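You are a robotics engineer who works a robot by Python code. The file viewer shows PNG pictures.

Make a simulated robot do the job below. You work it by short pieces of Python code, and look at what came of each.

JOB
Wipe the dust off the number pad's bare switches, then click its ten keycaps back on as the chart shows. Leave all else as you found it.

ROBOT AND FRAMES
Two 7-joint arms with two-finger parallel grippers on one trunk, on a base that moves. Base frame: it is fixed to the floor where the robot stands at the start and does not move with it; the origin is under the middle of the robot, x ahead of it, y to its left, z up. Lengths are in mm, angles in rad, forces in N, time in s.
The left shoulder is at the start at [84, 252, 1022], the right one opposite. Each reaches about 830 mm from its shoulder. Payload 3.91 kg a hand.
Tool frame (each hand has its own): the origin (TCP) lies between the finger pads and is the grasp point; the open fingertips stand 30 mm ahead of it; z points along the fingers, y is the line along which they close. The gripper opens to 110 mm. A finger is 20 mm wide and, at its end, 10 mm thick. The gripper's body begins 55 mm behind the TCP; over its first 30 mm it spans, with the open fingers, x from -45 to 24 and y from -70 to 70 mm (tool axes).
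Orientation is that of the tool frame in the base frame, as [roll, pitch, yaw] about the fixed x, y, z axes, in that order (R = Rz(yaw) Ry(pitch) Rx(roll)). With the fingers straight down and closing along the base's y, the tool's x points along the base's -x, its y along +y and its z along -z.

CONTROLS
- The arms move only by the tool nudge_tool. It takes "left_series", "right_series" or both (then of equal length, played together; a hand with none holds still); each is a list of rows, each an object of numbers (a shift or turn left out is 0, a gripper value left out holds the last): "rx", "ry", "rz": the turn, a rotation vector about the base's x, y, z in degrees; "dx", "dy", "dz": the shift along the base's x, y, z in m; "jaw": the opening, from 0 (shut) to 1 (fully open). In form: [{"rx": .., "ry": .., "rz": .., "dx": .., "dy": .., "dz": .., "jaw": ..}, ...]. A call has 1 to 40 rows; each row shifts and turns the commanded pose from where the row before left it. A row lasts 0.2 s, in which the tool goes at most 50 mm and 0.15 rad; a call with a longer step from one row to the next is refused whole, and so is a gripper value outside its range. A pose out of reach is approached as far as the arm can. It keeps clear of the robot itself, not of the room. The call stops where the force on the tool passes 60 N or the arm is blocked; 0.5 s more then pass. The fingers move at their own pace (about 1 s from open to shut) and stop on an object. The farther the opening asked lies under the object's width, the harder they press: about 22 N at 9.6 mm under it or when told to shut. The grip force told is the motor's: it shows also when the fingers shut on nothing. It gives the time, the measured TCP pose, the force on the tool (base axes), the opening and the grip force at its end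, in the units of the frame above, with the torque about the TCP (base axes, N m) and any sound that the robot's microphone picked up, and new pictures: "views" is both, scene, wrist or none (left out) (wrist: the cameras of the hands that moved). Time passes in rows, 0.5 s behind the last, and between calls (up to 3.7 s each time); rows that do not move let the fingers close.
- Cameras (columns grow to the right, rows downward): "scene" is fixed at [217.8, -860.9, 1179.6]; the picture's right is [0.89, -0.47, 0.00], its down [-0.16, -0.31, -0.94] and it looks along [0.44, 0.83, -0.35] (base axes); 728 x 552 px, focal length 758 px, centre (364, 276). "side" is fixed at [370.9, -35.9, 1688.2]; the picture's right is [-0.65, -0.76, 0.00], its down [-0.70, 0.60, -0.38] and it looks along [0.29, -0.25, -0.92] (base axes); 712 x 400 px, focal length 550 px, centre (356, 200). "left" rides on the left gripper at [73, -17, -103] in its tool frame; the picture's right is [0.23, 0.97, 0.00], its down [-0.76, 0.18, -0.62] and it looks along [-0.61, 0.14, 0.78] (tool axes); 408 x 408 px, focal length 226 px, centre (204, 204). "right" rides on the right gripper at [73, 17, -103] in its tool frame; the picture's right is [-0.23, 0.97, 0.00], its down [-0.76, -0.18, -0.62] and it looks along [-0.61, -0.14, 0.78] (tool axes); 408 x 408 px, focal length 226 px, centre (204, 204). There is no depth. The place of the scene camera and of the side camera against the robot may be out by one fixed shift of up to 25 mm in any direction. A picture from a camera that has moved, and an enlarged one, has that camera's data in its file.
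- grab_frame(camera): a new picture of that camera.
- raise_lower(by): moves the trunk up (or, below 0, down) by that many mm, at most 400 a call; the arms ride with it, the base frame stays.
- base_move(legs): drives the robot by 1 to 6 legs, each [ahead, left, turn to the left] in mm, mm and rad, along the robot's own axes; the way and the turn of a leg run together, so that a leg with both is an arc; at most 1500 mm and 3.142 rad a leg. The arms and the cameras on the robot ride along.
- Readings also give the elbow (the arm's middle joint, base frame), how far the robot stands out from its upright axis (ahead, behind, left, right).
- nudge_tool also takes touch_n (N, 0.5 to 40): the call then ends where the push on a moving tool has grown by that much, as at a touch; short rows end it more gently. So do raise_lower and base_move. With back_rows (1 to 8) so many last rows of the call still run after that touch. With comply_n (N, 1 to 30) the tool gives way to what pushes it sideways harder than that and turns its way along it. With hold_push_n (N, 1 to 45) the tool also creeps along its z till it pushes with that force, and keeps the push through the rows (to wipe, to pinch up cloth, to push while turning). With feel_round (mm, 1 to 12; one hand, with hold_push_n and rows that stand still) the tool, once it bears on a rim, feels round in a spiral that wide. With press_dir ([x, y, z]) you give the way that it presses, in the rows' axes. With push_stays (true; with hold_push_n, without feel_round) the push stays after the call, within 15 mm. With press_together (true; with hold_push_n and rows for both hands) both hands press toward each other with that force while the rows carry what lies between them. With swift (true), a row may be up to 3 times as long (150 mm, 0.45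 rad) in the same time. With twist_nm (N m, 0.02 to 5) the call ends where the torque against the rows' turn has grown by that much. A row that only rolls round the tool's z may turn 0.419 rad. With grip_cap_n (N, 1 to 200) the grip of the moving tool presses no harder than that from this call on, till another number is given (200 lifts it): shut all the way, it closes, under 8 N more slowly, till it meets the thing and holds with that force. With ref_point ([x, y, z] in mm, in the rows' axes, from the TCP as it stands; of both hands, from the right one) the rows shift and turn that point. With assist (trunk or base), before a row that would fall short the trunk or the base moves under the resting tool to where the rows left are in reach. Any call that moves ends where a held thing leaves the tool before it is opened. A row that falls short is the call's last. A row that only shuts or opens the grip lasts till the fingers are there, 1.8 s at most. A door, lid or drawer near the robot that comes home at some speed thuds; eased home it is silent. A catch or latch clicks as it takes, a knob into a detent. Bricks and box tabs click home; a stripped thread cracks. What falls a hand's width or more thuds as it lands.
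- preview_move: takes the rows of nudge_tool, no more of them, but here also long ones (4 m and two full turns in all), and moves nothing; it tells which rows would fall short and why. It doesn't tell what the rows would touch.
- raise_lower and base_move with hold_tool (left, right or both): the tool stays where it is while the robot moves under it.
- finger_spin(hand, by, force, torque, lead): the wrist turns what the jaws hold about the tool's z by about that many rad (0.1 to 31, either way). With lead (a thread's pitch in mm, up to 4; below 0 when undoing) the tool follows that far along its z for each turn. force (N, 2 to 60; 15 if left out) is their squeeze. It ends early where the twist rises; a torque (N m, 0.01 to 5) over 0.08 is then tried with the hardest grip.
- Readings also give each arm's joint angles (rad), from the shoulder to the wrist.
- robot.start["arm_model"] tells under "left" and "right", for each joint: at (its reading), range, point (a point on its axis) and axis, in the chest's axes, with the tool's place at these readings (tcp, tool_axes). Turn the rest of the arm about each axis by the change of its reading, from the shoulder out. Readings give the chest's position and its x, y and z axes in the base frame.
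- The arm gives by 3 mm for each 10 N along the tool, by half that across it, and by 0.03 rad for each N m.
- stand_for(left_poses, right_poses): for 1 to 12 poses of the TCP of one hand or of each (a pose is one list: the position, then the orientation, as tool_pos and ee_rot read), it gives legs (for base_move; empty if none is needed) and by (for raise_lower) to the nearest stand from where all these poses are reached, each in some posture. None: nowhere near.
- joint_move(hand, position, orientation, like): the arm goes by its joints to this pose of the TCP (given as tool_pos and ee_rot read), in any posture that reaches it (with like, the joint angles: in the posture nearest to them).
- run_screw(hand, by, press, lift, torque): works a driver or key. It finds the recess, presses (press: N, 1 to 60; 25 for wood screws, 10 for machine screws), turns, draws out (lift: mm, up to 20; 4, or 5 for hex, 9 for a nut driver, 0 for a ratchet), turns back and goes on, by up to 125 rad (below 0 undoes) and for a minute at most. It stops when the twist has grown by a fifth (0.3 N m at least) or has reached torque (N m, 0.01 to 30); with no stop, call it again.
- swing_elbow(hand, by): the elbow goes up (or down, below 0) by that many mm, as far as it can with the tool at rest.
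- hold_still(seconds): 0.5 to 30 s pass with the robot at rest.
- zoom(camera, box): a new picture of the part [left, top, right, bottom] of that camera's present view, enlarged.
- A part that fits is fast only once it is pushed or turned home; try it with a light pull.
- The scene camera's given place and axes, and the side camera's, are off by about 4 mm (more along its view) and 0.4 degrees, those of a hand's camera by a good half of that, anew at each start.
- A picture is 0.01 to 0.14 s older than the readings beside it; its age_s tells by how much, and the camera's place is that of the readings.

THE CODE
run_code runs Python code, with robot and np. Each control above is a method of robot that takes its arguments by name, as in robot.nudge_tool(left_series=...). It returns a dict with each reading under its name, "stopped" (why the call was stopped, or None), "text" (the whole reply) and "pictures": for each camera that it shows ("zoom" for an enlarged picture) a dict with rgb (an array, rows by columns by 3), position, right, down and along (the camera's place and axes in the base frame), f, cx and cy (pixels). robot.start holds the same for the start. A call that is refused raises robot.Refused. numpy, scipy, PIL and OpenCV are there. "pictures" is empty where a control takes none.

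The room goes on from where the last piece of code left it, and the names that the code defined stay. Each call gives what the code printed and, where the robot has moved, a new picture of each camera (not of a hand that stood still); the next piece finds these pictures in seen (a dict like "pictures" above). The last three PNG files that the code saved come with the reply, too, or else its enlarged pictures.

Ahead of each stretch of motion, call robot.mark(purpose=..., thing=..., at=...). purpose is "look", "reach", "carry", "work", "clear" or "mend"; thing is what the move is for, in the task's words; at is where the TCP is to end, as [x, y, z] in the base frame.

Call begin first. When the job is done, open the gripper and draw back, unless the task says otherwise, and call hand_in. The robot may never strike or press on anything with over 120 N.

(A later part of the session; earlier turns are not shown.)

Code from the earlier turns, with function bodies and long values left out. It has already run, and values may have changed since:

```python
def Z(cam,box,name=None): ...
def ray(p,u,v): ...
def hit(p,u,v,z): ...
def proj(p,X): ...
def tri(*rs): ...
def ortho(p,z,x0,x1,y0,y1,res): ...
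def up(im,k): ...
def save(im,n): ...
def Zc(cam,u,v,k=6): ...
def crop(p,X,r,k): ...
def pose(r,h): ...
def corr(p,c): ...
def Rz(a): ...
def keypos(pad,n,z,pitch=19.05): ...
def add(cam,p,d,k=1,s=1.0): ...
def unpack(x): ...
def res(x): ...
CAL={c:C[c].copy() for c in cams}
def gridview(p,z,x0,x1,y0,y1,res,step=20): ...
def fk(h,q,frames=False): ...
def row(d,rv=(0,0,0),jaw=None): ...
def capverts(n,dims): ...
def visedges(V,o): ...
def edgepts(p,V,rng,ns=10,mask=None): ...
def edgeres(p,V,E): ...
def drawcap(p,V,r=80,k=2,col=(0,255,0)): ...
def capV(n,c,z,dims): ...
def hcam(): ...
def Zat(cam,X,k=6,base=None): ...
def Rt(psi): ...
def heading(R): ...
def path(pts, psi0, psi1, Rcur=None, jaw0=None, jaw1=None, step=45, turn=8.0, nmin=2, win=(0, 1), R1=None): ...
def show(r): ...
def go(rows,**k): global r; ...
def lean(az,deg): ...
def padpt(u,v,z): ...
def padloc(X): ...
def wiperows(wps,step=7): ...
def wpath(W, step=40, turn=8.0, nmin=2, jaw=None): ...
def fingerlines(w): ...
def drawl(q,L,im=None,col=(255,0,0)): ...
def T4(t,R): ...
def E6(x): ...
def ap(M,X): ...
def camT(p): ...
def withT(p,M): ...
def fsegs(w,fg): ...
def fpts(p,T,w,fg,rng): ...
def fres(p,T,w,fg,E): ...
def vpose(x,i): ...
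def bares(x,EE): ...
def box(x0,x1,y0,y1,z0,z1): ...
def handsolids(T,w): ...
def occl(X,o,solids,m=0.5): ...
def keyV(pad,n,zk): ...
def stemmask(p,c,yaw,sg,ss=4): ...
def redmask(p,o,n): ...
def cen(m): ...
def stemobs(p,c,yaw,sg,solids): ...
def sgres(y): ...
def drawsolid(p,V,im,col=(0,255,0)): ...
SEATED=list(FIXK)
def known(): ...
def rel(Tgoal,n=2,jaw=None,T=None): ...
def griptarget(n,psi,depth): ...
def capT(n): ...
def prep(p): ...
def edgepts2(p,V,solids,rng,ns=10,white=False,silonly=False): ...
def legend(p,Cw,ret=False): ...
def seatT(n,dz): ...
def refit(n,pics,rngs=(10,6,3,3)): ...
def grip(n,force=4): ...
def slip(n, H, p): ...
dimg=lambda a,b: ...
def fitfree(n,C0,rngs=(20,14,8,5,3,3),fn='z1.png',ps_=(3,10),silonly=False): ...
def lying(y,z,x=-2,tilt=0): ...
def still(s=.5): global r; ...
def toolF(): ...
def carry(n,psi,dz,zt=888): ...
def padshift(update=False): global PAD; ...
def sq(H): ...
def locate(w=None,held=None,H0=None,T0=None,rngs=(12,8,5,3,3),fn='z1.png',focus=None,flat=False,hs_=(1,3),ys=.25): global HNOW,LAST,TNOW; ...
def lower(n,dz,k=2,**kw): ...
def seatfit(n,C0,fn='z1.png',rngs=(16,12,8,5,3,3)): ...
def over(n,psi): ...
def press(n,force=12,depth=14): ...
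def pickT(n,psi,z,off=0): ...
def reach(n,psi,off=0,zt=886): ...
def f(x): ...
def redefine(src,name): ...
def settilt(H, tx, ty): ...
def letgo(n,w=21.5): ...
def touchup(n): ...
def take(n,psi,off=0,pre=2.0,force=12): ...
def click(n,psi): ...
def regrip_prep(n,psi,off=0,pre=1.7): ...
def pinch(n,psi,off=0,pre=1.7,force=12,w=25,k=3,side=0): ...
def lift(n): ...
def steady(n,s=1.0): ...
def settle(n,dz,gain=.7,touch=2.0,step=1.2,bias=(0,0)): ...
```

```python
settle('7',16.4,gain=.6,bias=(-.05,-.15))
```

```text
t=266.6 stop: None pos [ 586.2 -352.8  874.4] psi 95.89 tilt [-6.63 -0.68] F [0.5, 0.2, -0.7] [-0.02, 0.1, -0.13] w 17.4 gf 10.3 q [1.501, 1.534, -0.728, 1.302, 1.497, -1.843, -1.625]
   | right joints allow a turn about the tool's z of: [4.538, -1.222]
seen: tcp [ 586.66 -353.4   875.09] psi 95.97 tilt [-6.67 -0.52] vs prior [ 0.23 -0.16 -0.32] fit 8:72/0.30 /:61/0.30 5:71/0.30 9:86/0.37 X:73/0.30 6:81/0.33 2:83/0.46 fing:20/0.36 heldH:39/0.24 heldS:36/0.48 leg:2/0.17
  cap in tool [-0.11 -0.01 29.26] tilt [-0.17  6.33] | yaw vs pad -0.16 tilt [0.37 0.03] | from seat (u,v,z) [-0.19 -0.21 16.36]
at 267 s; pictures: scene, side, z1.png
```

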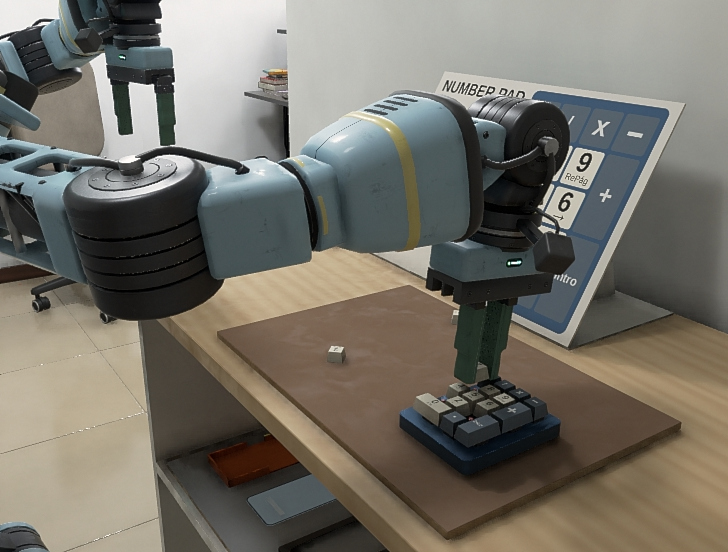

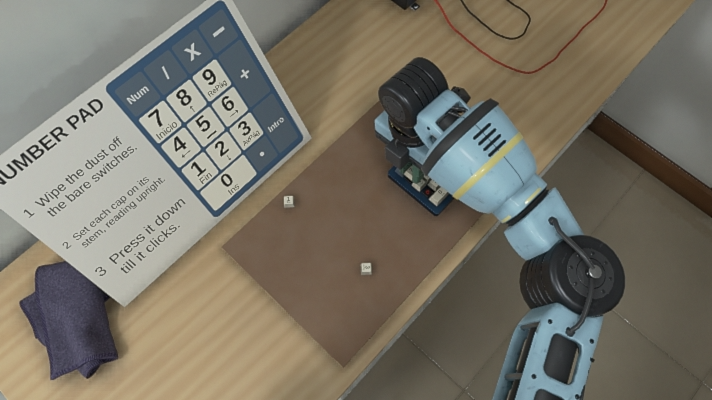

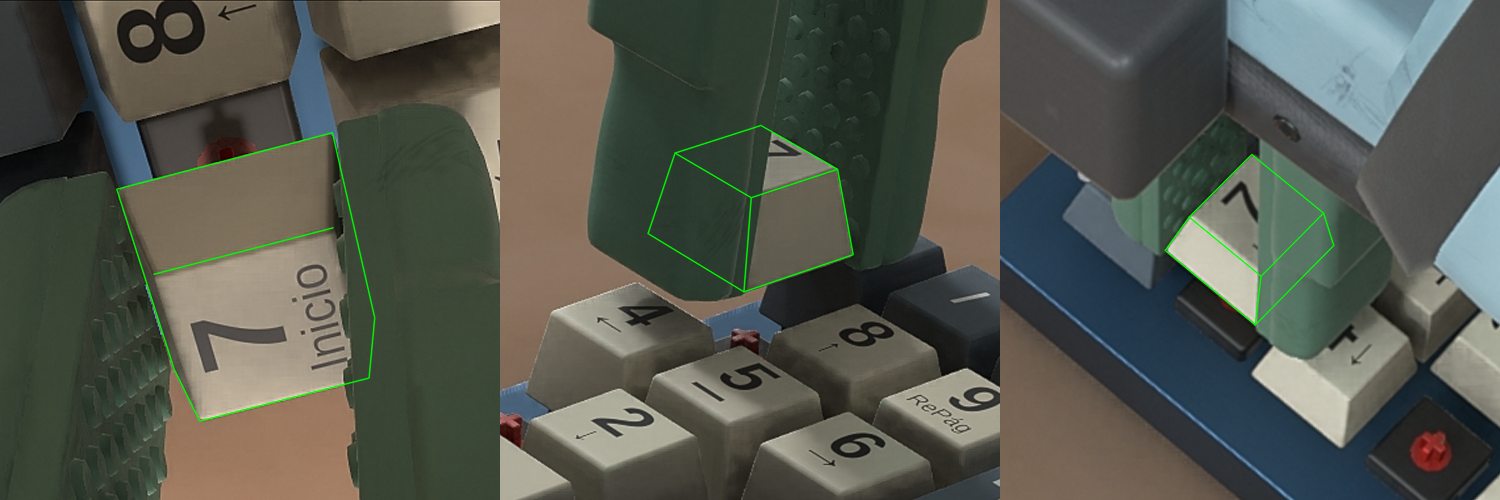

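```python
Cw=letgo('7',22)
ps=corr(robot.grab_frame(camera='scene')['pictures']['scene'],CAL['scene']);pd=corr(robot.grab_frame(camera='side')['pictures']['side'],CAL['side'])
def ray_(p,uv):
    d=np.array(p['along'])+np.array(p['right'])*(uv[0]-p['cx'])/p['f']+np.array(p['down'])*(uv[1]-p['cy'])/p['f'];return np.array(p['position']),d/np.linalg.norm(d)
def tri_(*rs):
    A=sum(np.eye(3)-np.outer(d,d) for o,d in rs);b=sum((np.eye(3)-np.outer(d,d))@o for o,d in rs);return np.linalg.solve(A,b)
P=np.array([tri_(ray_(ps,a),ray_(pd,b)) for a,b in[((567,347),(311,138)),((362,248),(126,305)),((635,133),(219,32)),((540,118),(137,94))]])
c=P.mean(0);nn=np.linalg.svd(P-c)[2][2];nn*=-np.sign(nn[0]);print(P,nn,(P-c)@nn)
for psi in(53.4,-36.6):
    G,_=pickT('1',psi,838.8)
    B=np.array([[x,y,z] for x in(-45,24) for y in(-70,70) for z in(-55,-85)]+[[x,y,z] for x in(55,100) for y in(-10,45) for z in(-85,-130)])
    print(psi,((ap(G,B)-c)@nn).min())
```

```text
t=267.8 stop: None pos [ 586.2 -352.8  874.4] psi 95.89 tilt [-6.63 -0.68] F [-0.1, 0.4, 0.3] [0.14, -0.03, 0.05] w 22.3 gf 0.0 q [1.501, 1.534, -0.728, 1.302, 1.497, -1.843, -1.625]
   | right joints allow a turn about the tool's z of: [4.538, -1.222]
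seen: tcp [ 586.68 -353.48  875.26] psi 95.96 tilt [-6.68 -0.51] vs prior [ 0.25 -0.23 -0.16] fit 8:75/0.30 /:62/0.31 5:75/0.33 9:86/0.38 X:84/0.31 6:88/0.34 2:82/0.44 fing:40/0.61
  cap 7 fit 0.14 [70, 19, 0] [0] yaw vs pad -0.33 tilt [0.03 0.15] from seat [-0.29 -0.14  1.34]
[[ 764.17 -280.75  805.37]
 [ 721.07  131.85  806.69]
 [ 884.36 -226.58 1027.47]
 [ 871.69  -77.86 1025.59]] [-0.86 -0.09  0.5 ] [-0.58  0.58  1.61 -1.62]
53.4 26.48564927087946
-36.6 27.80671383769599
at 268 s; pictures: scene, right, side, z1.png
```

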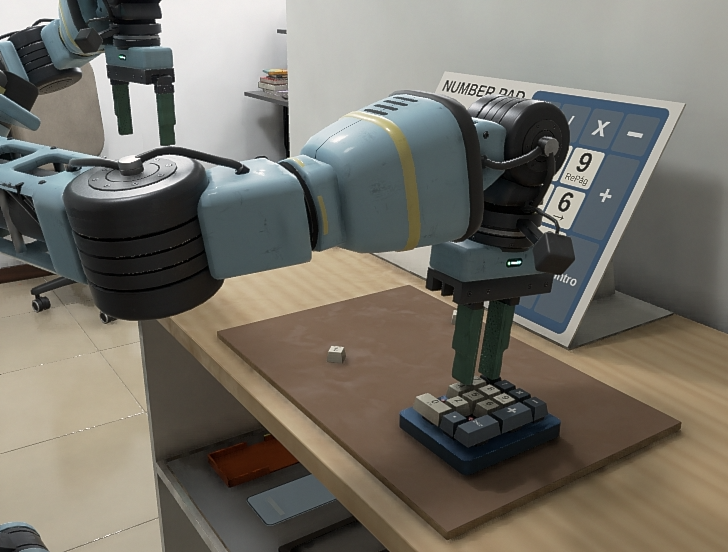

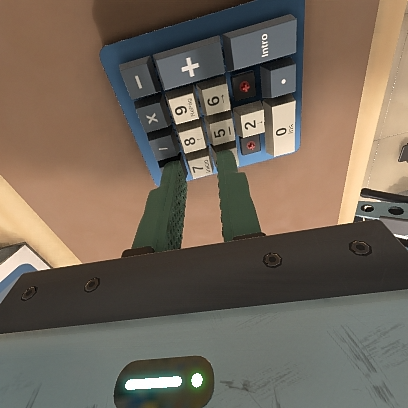

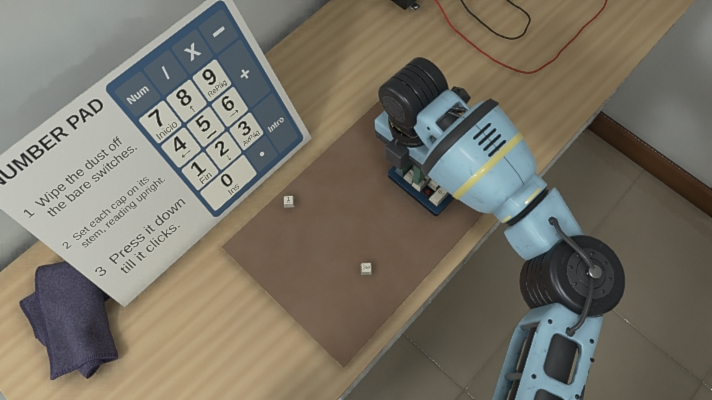

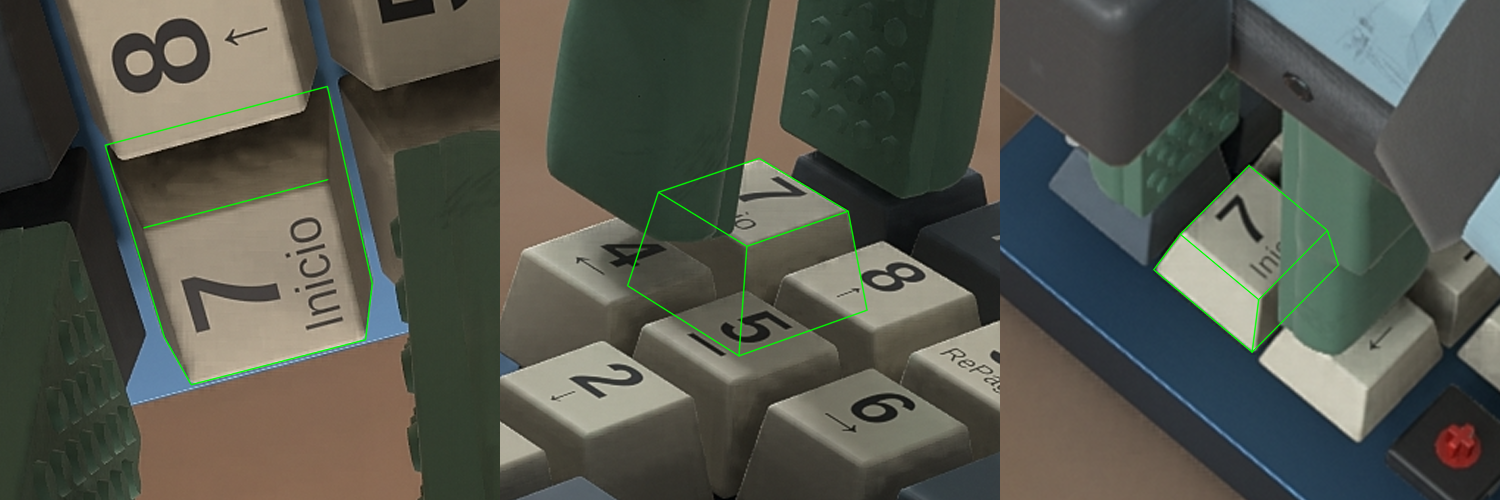

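```python
click('7',96)
assert '7' in SEATED
reach('1',53.4,0);touchup('1')
```

```text
t=269.1 stop: None pos [ 583.  -352.9  878.1] psi 95.95 tilt [ 0.05 -0.28] F [-0.3, -0.2, -0.2] [0.08, -0.06, -0.15] w 0.2 gf 15.8 q [1.456, 1.651, -0.773, 1.408, 1.606, -1.658, -1.595]
   | right joints allow a turn about the tool's z of: [4.538, -1.396]
t=271.2 stop: stopped in row 7 (right hand): the force on the tool changed by as much as was asked; the commanded pose now lies on the row's line, as far along as the tool got pos [ 584.1 -353.6  871.4] psi 95.83 tilt [ 0.54 -0.41] F [0.8, -0.5, 3.5] None w 0.2 gf 15.5 q [1.44, 1.662, -0.787, 1.417, 1.618, -1.621, -1.593]
   | right joints allow a turn about the tool's z of: [4.538, -1.396]
   | heard: snap
   | stopped in row 7 (right hand): the force on the tool changed by as much as was asked; the commanded pose now lies on the row's line, as far along as the tool got
seen: tcp [ 583.58 -353.63  872.05] psi 95.85 tilt [ 0.4  -0.14] vs prior [-0.51  0.41  0.12] fit 8:68/0.45 4:48/0.31 /:70/0.30 5:60/0.46 9:81/0.30 X:80/0.29 6:70/0.31 fing:10/0.49
  cap 7 fit 0.23 [5, 2, 0] [] yaw vs pad 0.86 tilt [1.94 0.43] from seat [-0.16 -0.28 -0.45]
SEATED ['N', '/', 'X', '-', '+', 'I', '.', '5', '6', '8', '0', '4', '2', '9', '7']
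8 every row is in reach
t=273.7 stop: None pos [ 691.6 -172.9  854.1] psi 53.72 tilt [-0.4 -0.2] F [0.6, 0.6, -0.9] [-0.13, 0.03, -0.07] w 25.2 gf 0.0 q [1.709, 1.103, -0.777, 1.323, 1.271, -1.876, -0.548]
   | right joints allow a turn about the tool's z of: [3.491, -2.443]
seen: tcp [ 690.23 -173.75  855.13] psi 53.75 tilt [-0.6  0.1] vs prior [-0.42 -0.21 -0.62] fit 1:73/0.32 fing:10/0.31
1 moved [ 0.02 -0.02  0.09] 0.4840907014016229
seen: tcp [ 690.22 -173.78  855.19] psi 53.75 tilt [-0.6  0.1] vs prior [-0.43 -0.25 -0.56] fit 1:72/0.31 fing:10/0.44
at 274 s; pictures: scene, right, side, z1.png, z2.png
```

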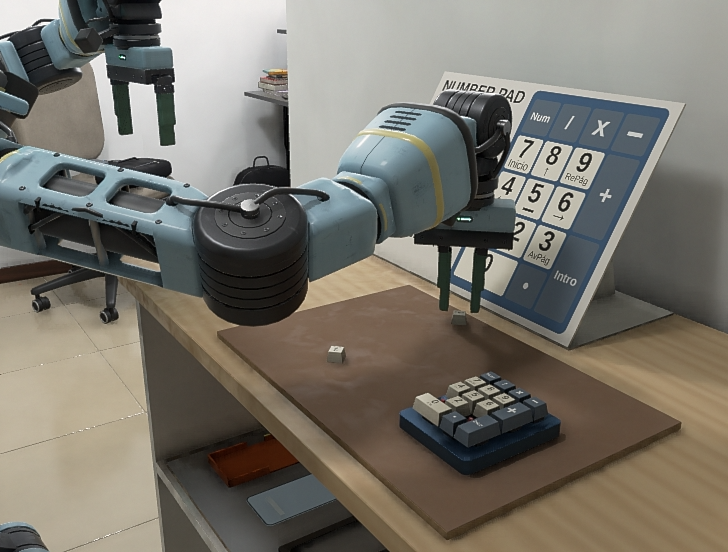

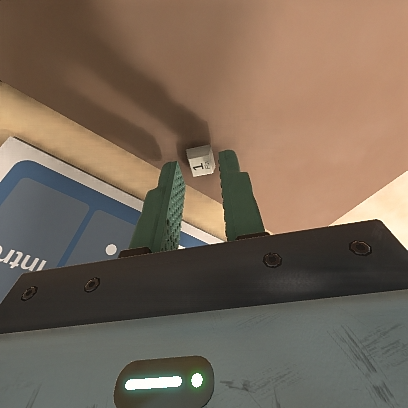

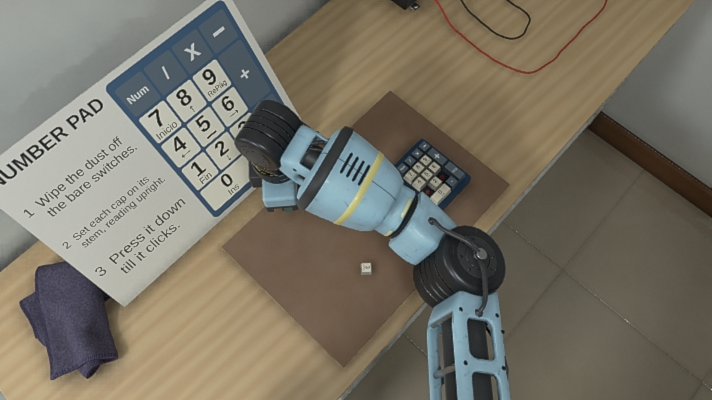

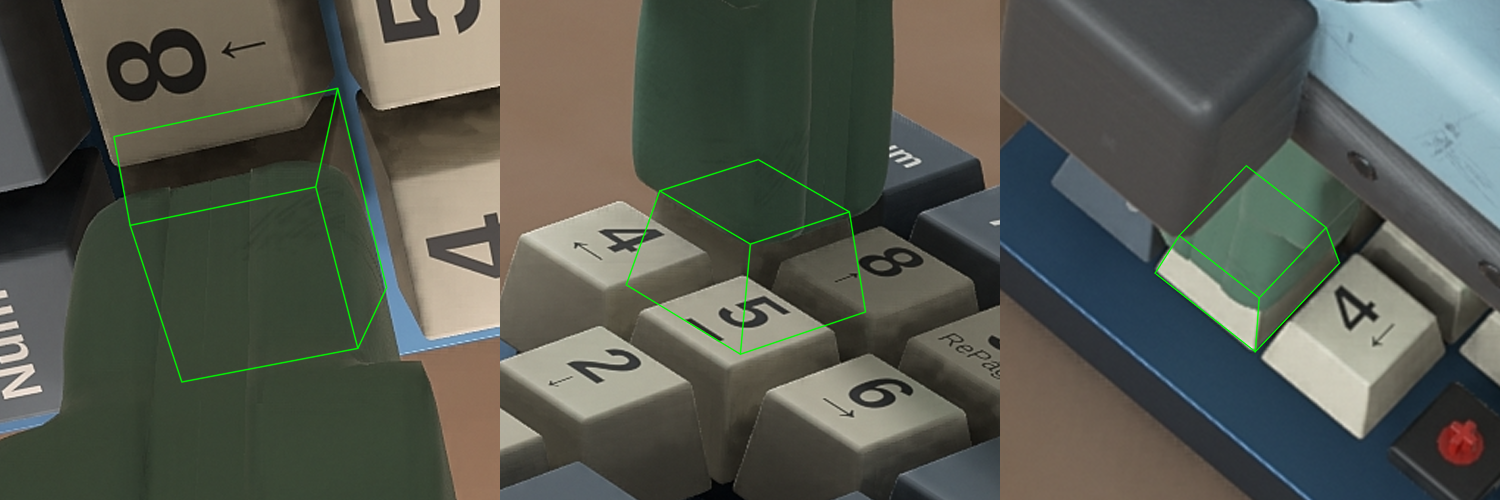

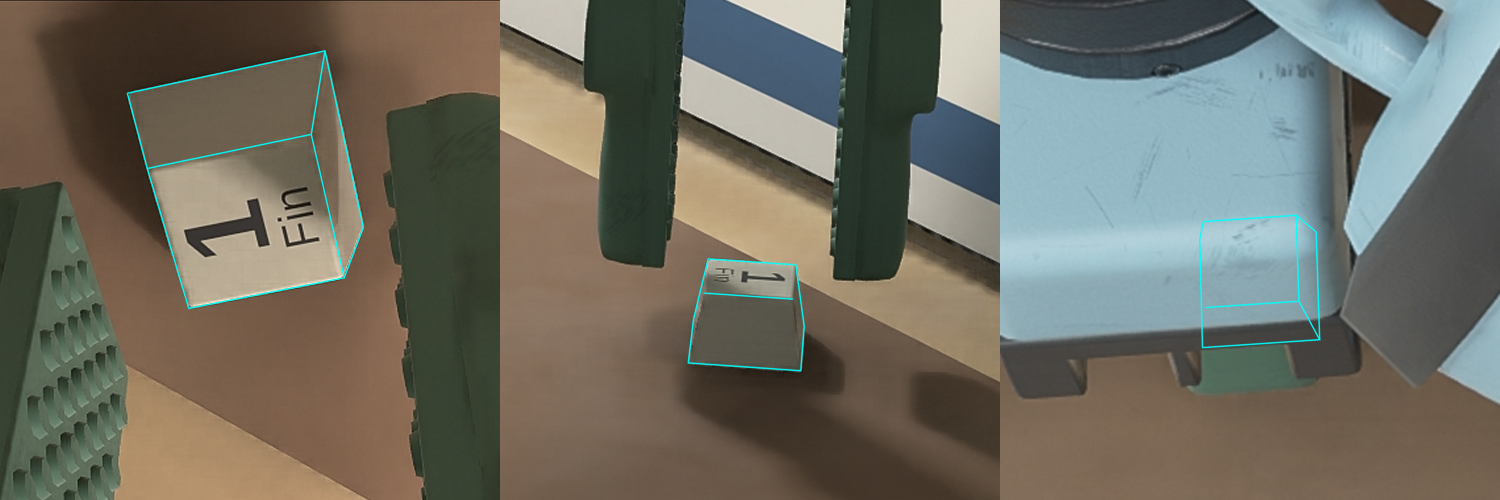

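```python
pinch('1',53.4,0,pre=1.8);lift('1')
```

```text
t=275.0 stop: None pos [ 691.  -170.6  838.8] psi 53.20 tilt [0.39 0.28] F [0.9, -0.3, 2.9] [-0.2, 0.45, 3.35] w 25.2 gf 0.1 q [1.665, 1.11, -0.771, 1.337, 1.272, -1.827, -0.534]
   | right joints allow a turn about the tool's z of: [3.491, -2.443]
seen: tcp [ 690.27 -172.59  838.53] psi 53.19 tilt [0.2  0.48] vs prior [-0.02 -1.26 -1.2 ] fit 1:82/0.17 fing:10/0.30
before grip [ 0.95 -0.75 29.92] tilt [-0.5   0.12] yaw -90.2510458588442
t=276.2 stop: None pos [ 691.4 -170.7  838.7] psi 53.20 tilt [0.14 0.04] F [0.3, -0.1, 1.1] [-0.06, 0.0, 2.46] w 17.4 gf 11.0 q [1.667, 1.108, -0.773, 1.333, 1.269, -1.831, -0.534]
   | right joints allow a turn about the tool's z of: [3.491, -2.443]
seen: tcp [ 690.98 -172.13  838.02] psi 53.18 tilt [-0.04  0.23] vs prior [ 0.04 -0.8  -1.08] fit fing:10/0.14 heldH:39/0.26 heldS:58/0.52 leg:2/0.21
  cap in tool [ 0.87 -0.   29.08] tilt [-0.04  6.35] | yaw vs pad -42.94 tilt [-5.03  3.61] | from seat (u,v,z) [163.68 168.25 -20.74]
t=277.3 stop: None pos [ 690.8 -171.3  840.7] psi 53.20 tilt [0.14 0.04] F [-0.6, 0.2, 0.8] [-0.03, 0.14, -0.16] w 17.4 gf 10.6 q [1.672, 1.108, -0.771, 1.335, 1.269, -1.838, -0.534]
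   | right joints allow a turn about the tool's z of: [3.491, -2.443]
seen: tcp [ 690.78 -172.15  840.94] psi 53.19 tilt [-0.06  0.26] vs prior [-0.31 -0.33 -0.6 ] fit fing:10/0.23 heldH:39/0.27 heldS:57/0.51 leg:2/0.19
  cap in tool [ 0.9   0.   29.04] tilt [-0.04  6.57] | yaw vs pad -42.98 tilt [-5.17  3.72] | from seat (u,v,z) [163.45 168.24 -17.78]
at 277 s; pictures: scene, right, side, z3.png
```

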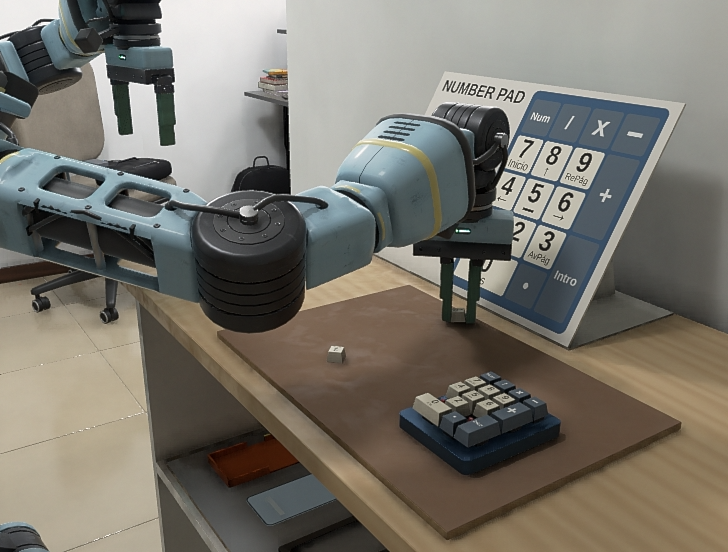

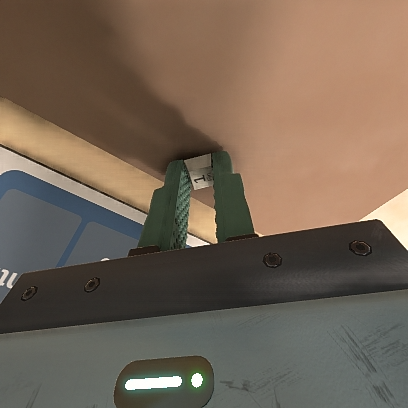

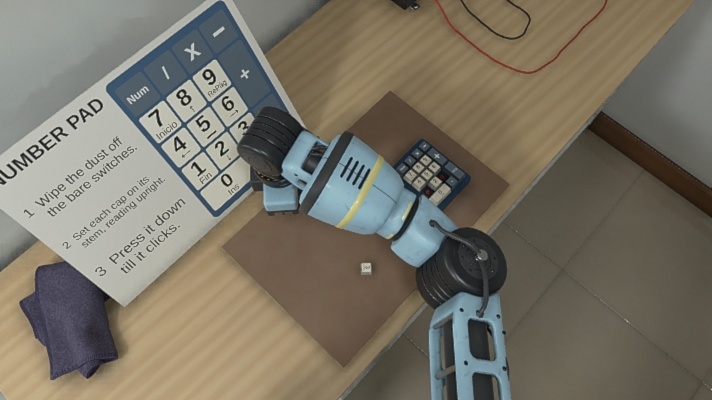

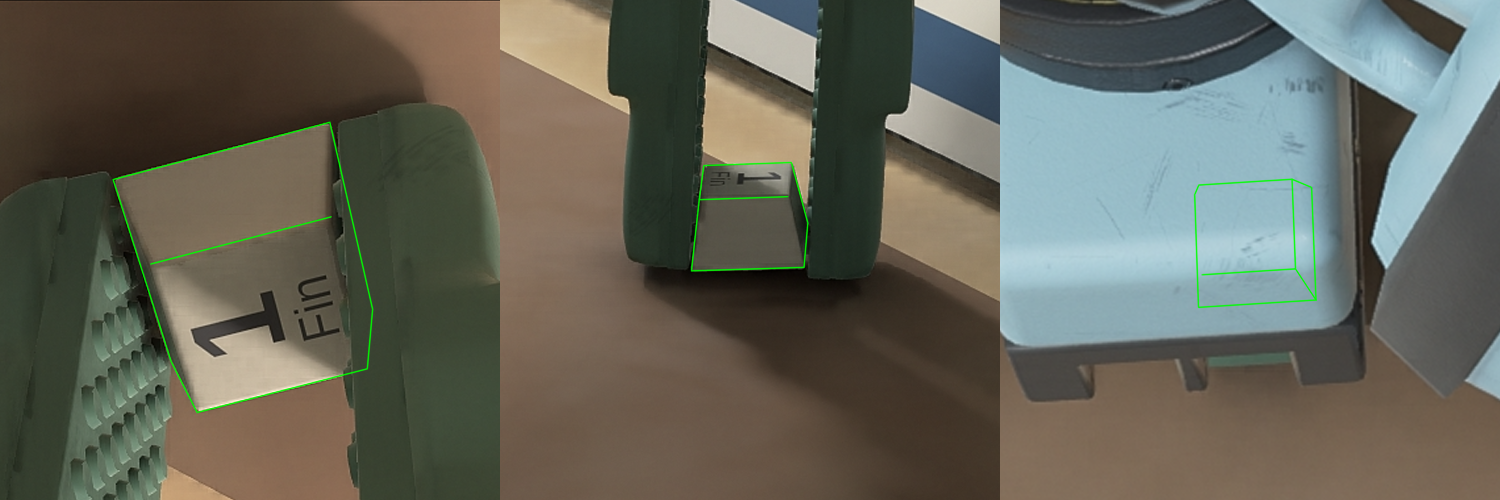

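```python
carry('1',96,20.5,zt=890)
```

```text
10 every row is in reach
t=280.2 stop: None pos [ 550.4 -356.7  878.9] psi 96.18 tilt [-6.17 -0.72] F [0.2, -0.1, 0.3] [0.1, 0.07, -0.08] w 17.4 gf 10.7 q [1.447, 1.712, -0.813, 1.459, 1.658, -1.723, -1.595]
   | right joints allow a turn about the tool's z of: [4.538, -1.396]
seen: tcp [ 549.15 -356.6   879.47] psi 96.22 tilt [-6.24 -0.54] vs prior [-0.87  0.47 -1.13] fit 2:83/0.16 5:71/0.30 0:46/0.30 7:58/0.30 8:70/0.45 6:81/0.30 .:71/0.31 fing:26/0.25 heldH:39/0.27 heldS:38/0.50 leg:2/0.15
  cap in tool [ 0.86 -0.   29.18] tilt [-0.2   6.22] | yaw vs pad -0.03 tilt [0.03 0.06] | from seat (u,v,z) [ 0.49 -0.42 20.79]
at 280 s; pictures: scene, right, side, z1.png
```

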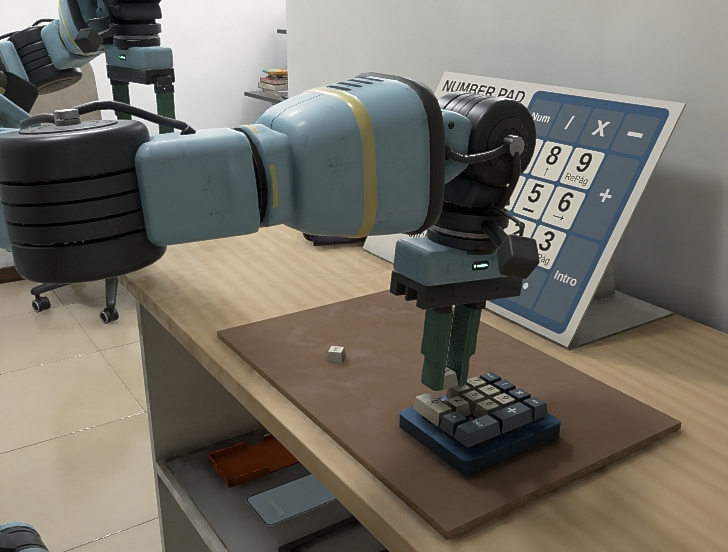

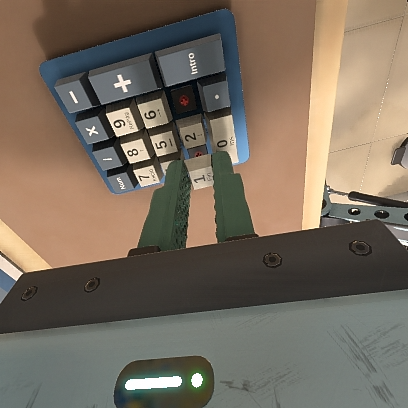

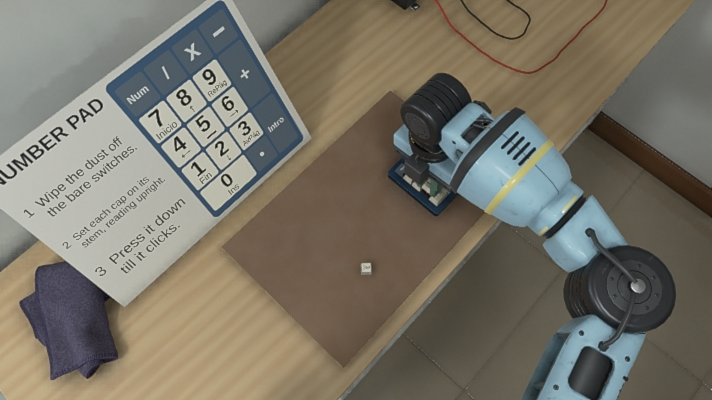

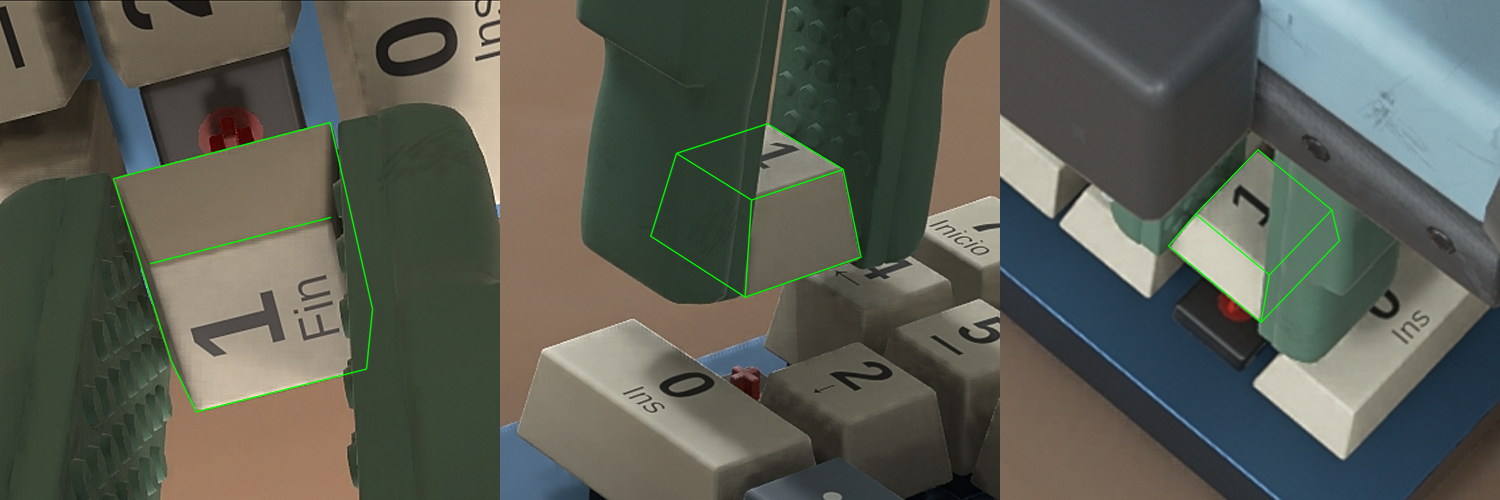

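```python
settle('1',16.4,gain=.6,step=2.5,bias=(-.15,-.2))
```

```text
t=281.4 stop: None pos [ 549.4 -357.   875. ] psi 96.12 tilt [-6.29 -0.67] F [-1.2, 0.1, 0.3] [-0.33, 0.41, 0.21] w 17.4 gf 11.0 q [1.442, 1.717, -0.826, 1.466, 1.663, -1.707, -1.592]
   | right joints allow a turn about the tool's z of: [4.538, -1.396]
seen: tcp [ 548.36 -356.27  875.3 ] psi 96.09 tilt [-6.33 -0.51] vs prior [-0.67  0.9  -0.39] fit 2:83/0.28 0:42/0.43 5:70/0.30 7:51/0.31 8:68/0.45 6:81/0.31 .:74/0.18 fing:26/0.25 heldH:39/0.26 heldS:39/0.49 leg:2/0.20
  cap in tool [ 0.83 -0.   29.27] tilt [-0.28  6.14] | yaw vs pad -0.13 tilt [0.2  0.14] | from seat (u,v,z) [-0.31  0.04 16.54]
at 281 s; pictures: scene, right, side, z1.png
```

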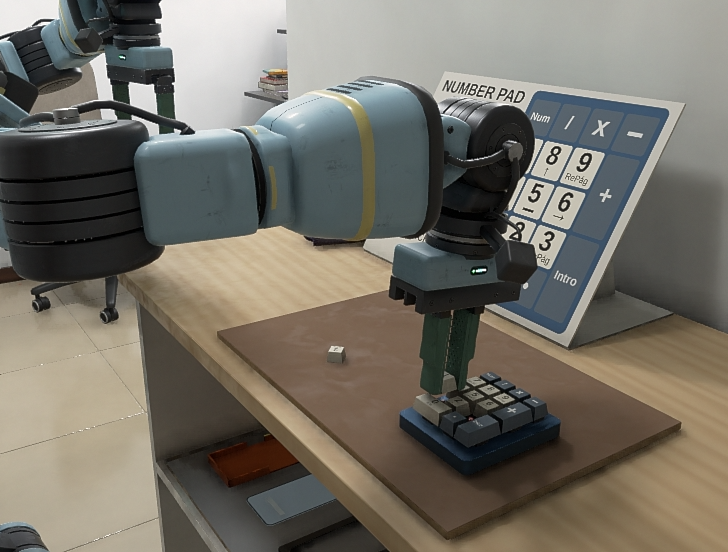

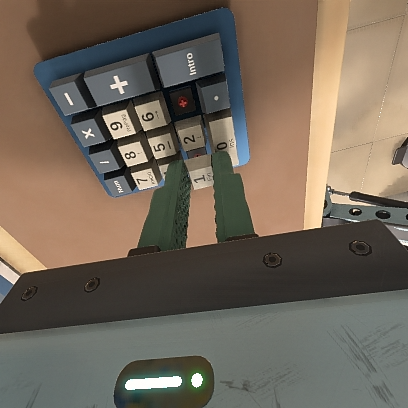

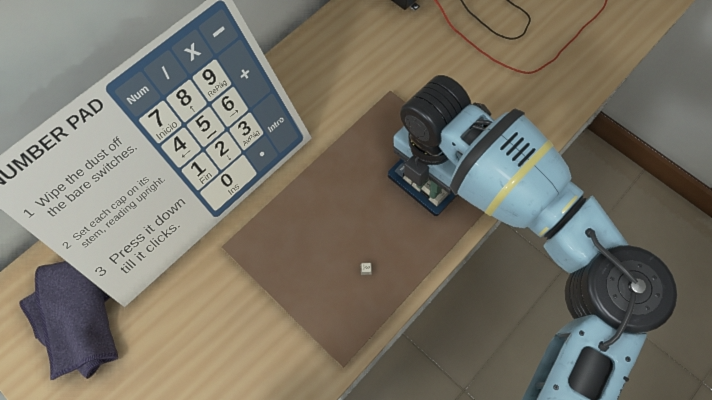

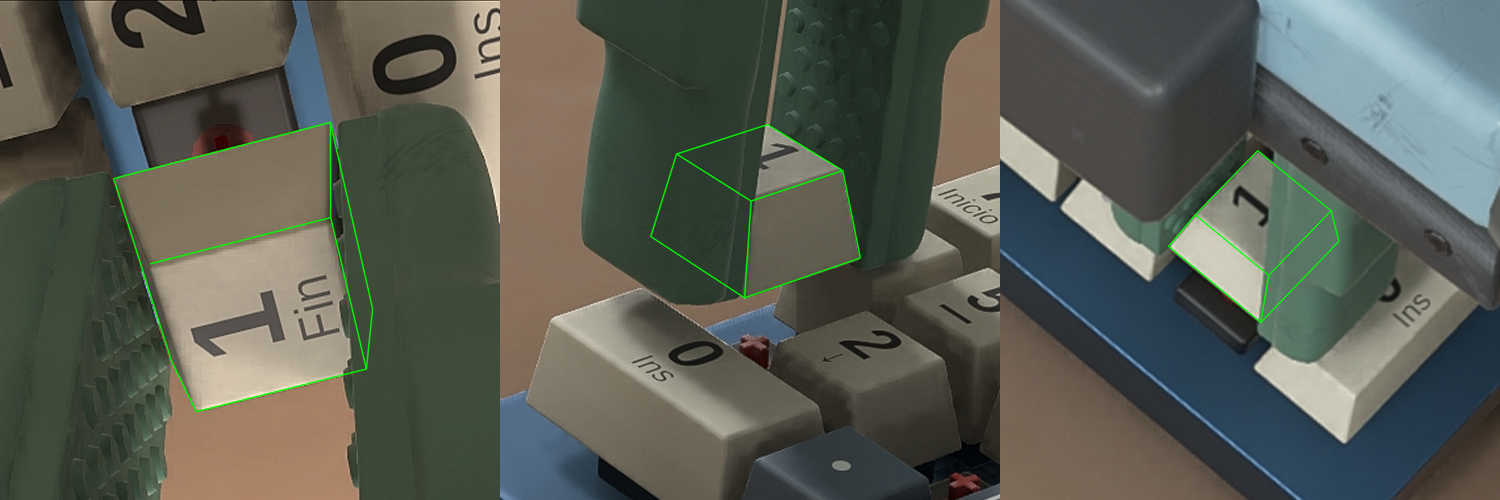

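```python
Cw=letgo('1',22)
```

```text
t=282.6 stop: None pos [ 549.5 -356.9  875. ] psi 96.12 tilt [-6.29 -0.67] F [-0.6, 1.5, 0.4] [0.07, -0.24, 0.21] w 21.8 gf 0.1 q [1.442, 1.717, -0.826, 1.466, 1.663, -1.707, -1.592]
   | right joints allow a turn about the tool's z of: [4.538, -1.396]
seen: tcp [ 548.42 -356.25  875.42] psi 96.10 tilt [-6.33 -0.51] vs prior [-0.7   0.83 -0.28] fit 2:87/0.30 5:70/0.30 0:52/0.45 7:50/0.30 8:68/0.45 6:81/0.31 .:85/0.29 fing:40/0.37
  cap 1 fit 0.15 [70, 18, 0] [0] yaw vs pad -0.87 tilt [-0.3   0.13] from seat [ 0.32 -0.38  1.41]
at 283 s; pictures: scene, right, side, z1.png
```

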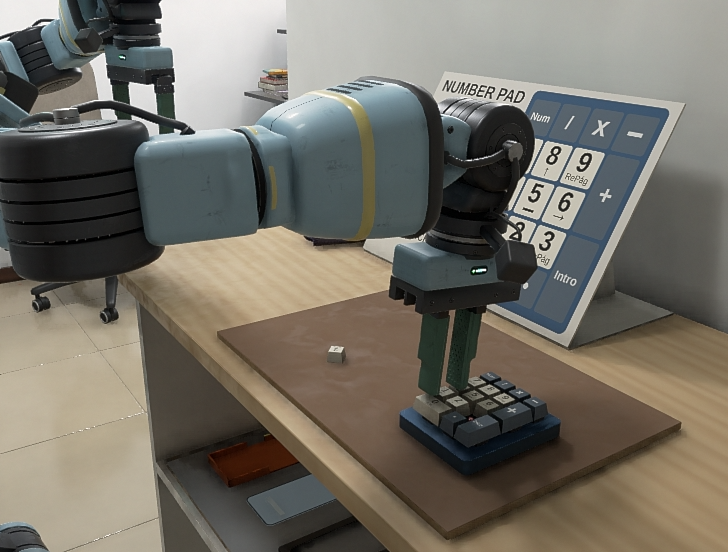

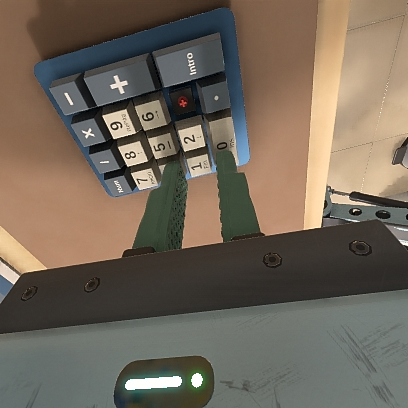

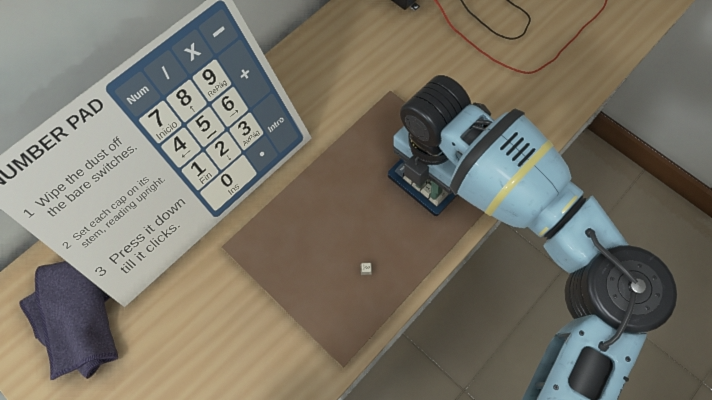

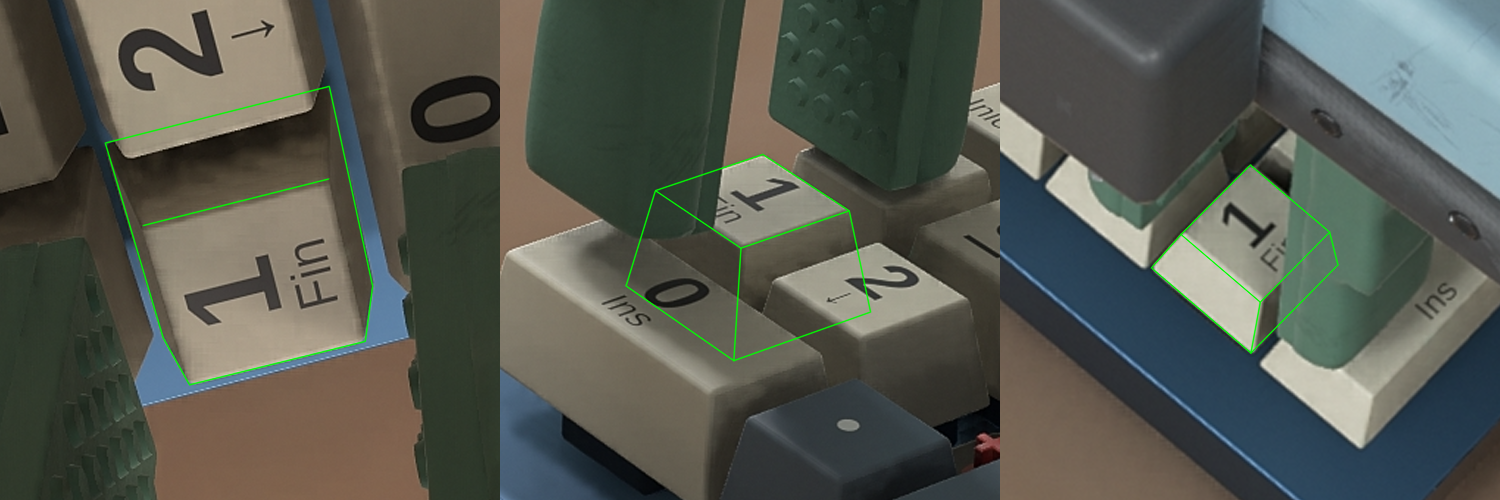

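```python
click('1',96)
assert '1' in SEATED
reach('3',-39.4,0);touchup('3')
```

```text
t=284.0 stop: None pos [ 545.3 -356.5  875.7] psi 96.00 tilt [ 0.05 -0.11] F [-0.3, 0.2, 0.0] [-0.28, 0.15, -0.06] w 0.0 gf 17.5 q [1.52, 1.801, -0.941, 1.548, 1.709, -1.559, -1.587]
   | right joints allow a turn about the tool's z of: [4.538, -1.396]
t=286.1 stop: stopped in row 7 (right hand): the force on the tool changed by as much as was asked; the commanded pose now lies on the row's line, as far along as the tool got pos [ 545.2 -356.9  871.4] psi 96.00 tilt [ 0.39 -0.13] F [0.2, 0.0, 4.0] None w 0.0 gf 17.7 q [1.511, 1.805, -0.953, 1.553, 1.712, -1.532, -1.587]
   | right joints allow a turn about the tool's z of: [4.538, -1.396]
   | heard: snap
   | stopped in row 7 (right hand): the force on the tool changed by as much as was asked; the commanded pose now lies on the row's line, as far along as the tool got
seen: tcp [ 545.64 -357.28  872.19] psi 96.01 tilt [0.27 0.11] vs prior [-0.25 -0.4  -0.36] fit 2:79/0.45 0:48/0.45 5:71/0.30 7:57/0.30 8:59/0.30 6:80/0.45 .:70/0.46 fing:10/0.63
  cap 1 fit 0.17 [8, 3, 0] [] yaw vs pad 0.26 tilt [ 2.83 -2.56] from seat [-1.15 -0.9   0.04]
SEATED ['N', '/', 'X', '-', '+', 'I', '.', '5', '6', '8', '0', '4', '2', '9', '7', '1']
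20 every row is in reach
t=291.0 stop: None pos [ 518.  -195.7  854.5] psi -39.40 tilt [-0.12  0.22] F [0.1, -0.1, -0.4] [0.09, -0.07, 0.08] w 25.1 gf 0.2 q [1.388, 1.763, -0.808, 2.037, 1.691, -1.497, 1.311]
   | right joints allow a turn about the tool's z of: [1.571, -4.189]
seen: tcp [ 517.57 -196.77  854.51] psi -39.44 tilt [-0.45  0.51] vs prior [-0.43 -0.39 -0.69] fit 3:90/0.29 fing:18/0.31
3 moved [ 0.03 -0.02  0.01] 0.49357349187856764
seen: tcp [ 517.59 -196.77  854.54] psi -39.44 tilt [-0.45  0.51] vs prior [-0.41 -0.39 -0.65] fit 3:90/0.30 fing:17/0.37
at 291 s; pictures: scene, right, side, z1.png, z2.png
```

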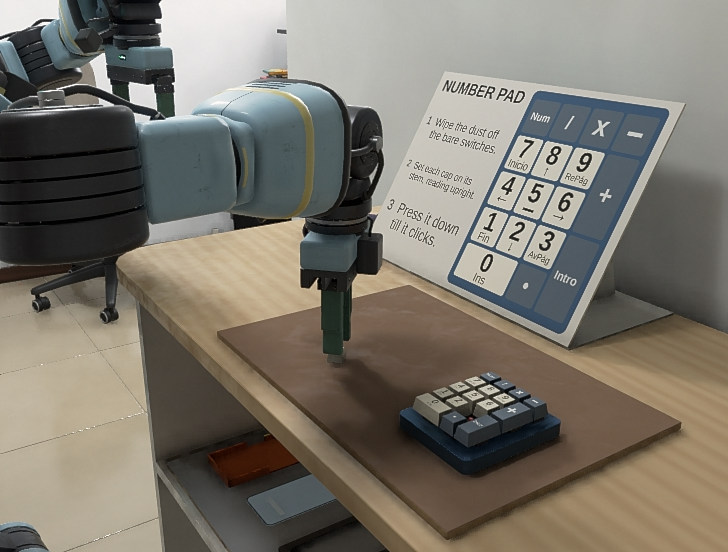

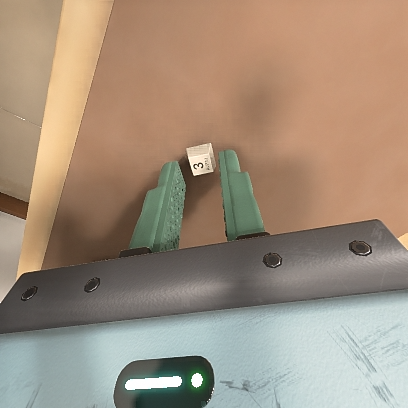

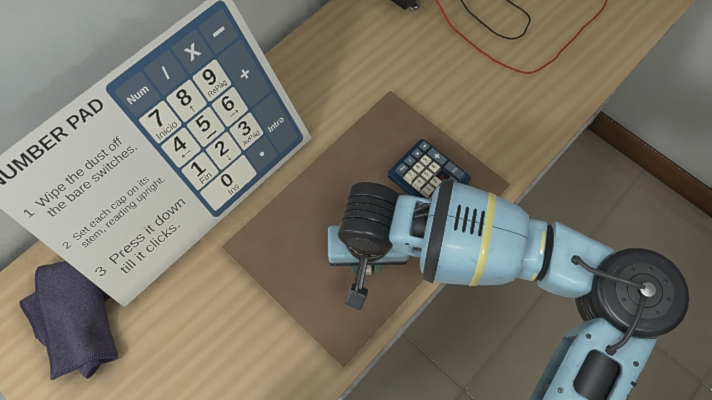

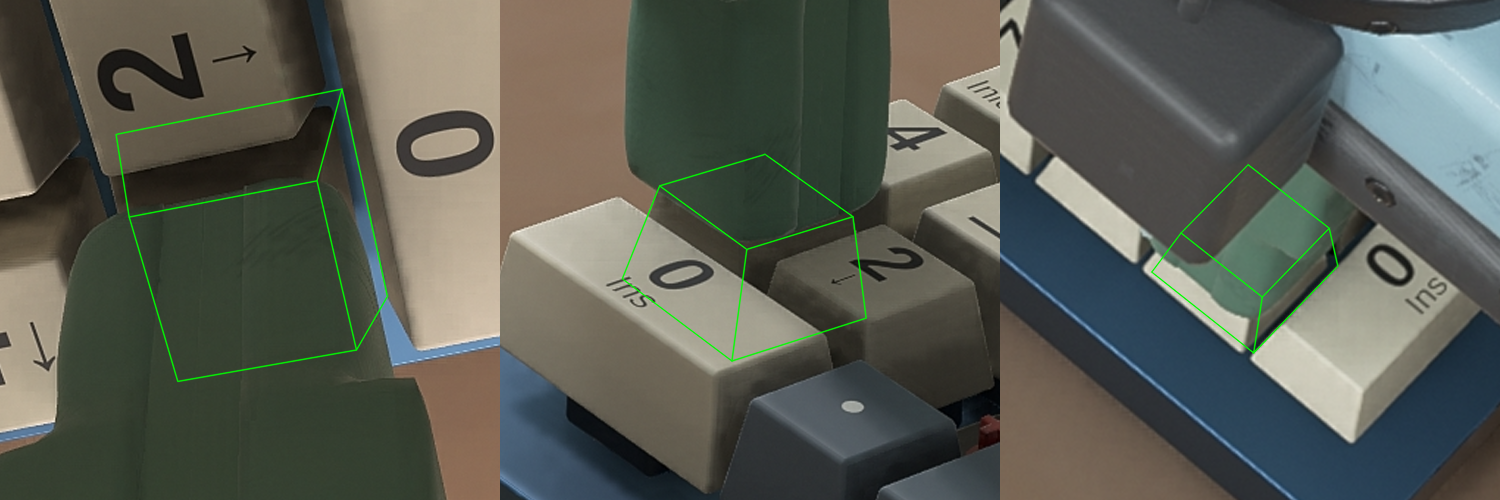

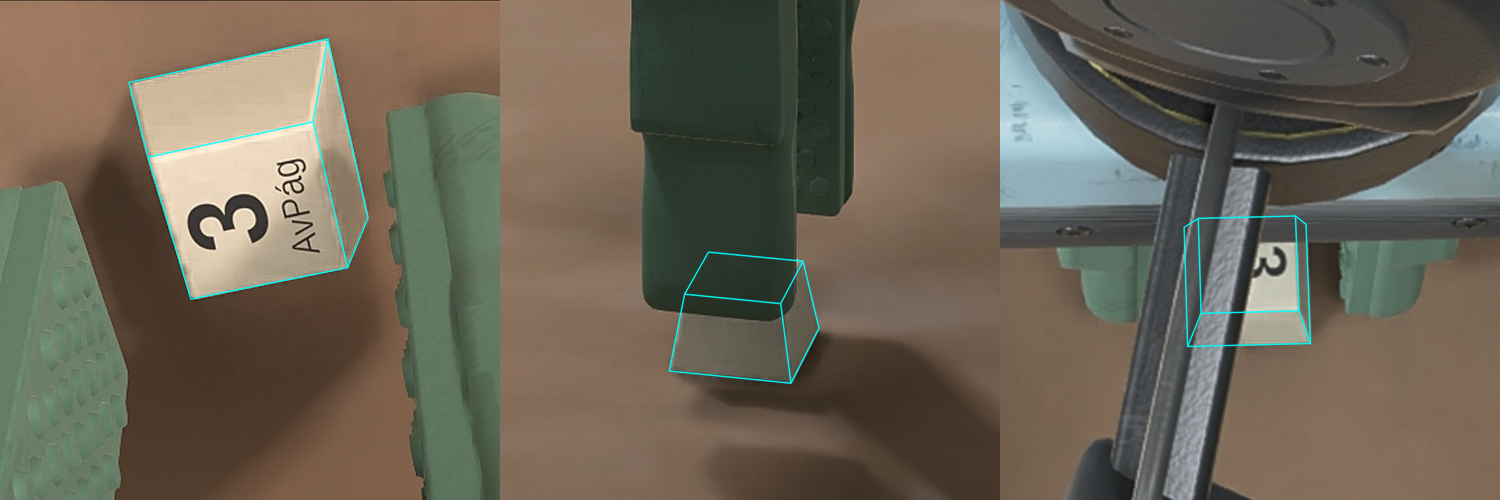

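```python
pinch('3',-39.4,0,pre=1.7);lift('3')
```

```text
t=292.3 stop: None pos [ 517.  -195.4  837.4] psi -39.57 tilt [ 0.27 -0.03] F [0.2, 0.2, 3.3] [0.21, 0.05, 2.81] w 25.2 gf 0.0 q [1.365, 1.766, -0.84, 2.049, 1.662, -1.442, 1.319]
   | right joints allow a turn about the tool's z of: [1.571, -4.189]
seen: tcp [ 516.62 -196.45  838.43] psi -39.51 tilt [-0.02  0.28] vs prior [ 0.04 -0.33 -0.67] fit 3:87/0.15 fing:18/0.25
before grip [ 0.19  0.48 29.83] tilt [0.19 0.2 ] yaw -90.15574771312741
t=293.7 stop: None pos [ 515.3 -195.3  838.5] psi -39.45 tilt [ 0.43 -0.47] F [-0.9, -2.7, 5.6] [-0.14, -0.98, 5.11] w 17.3 gf 10.8 q [1.365, 1.768, -0.84, 2.058, 1.655, -1.44, 1.328]
   | right joints allow a turn about the tool's z of: [1.571, -4.189]
seen: tcp [ 515.88 -195.96  838.49] psi -39.47 tilt [ 0.24 -0.06] vs prior [ 0.38 -0.64 -0.81] fit fing:19/0.13 heldH:28/0.23 heldS:17/0.02 leg:2/0.05
  cap in tool [ 0.38 -0.   28.82] tilt [-0.11 -8.23] | yaw vs pad -135.52 tilt [-5.39 -6.37] | from seat (u,v,z) [-12.51 201.97 -20.  ]
t=294.8 stop: None pos [ 515.6 -195.   841.7] psi -39.45 tilt [ 0.43 -0.47] F [-0.2, -0.5, 0.4] [0.09, 0.16, -0.17] w 17.3 gf 10.3 q [1.435, 1.759, -0.892, 2.058, 1.648, -1.463, 1.328]
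   | right joints allow a turn about the tool's z of: [1.571, -4.189]
seen: tcp [ 515.54 -196.57  841.84] psi -39.51 tilt [ 0.21 -0.04] vs prior [ 0.45 -0.7  -0.87] fit fing:17/0.26 heldH:28/0.13 heldS:17/0.01 leg:2/0.04
  cap in tool [ 0.41 -0.   28.78] tilt [-0.13 -8.22] | yaw vs pad -135.56 tilt [-5.34 -6.39] | from seat (u,v,z) [-12.95 201.44 -16.61]
at 295 s; pictures: scene, right, side, z3.png
```

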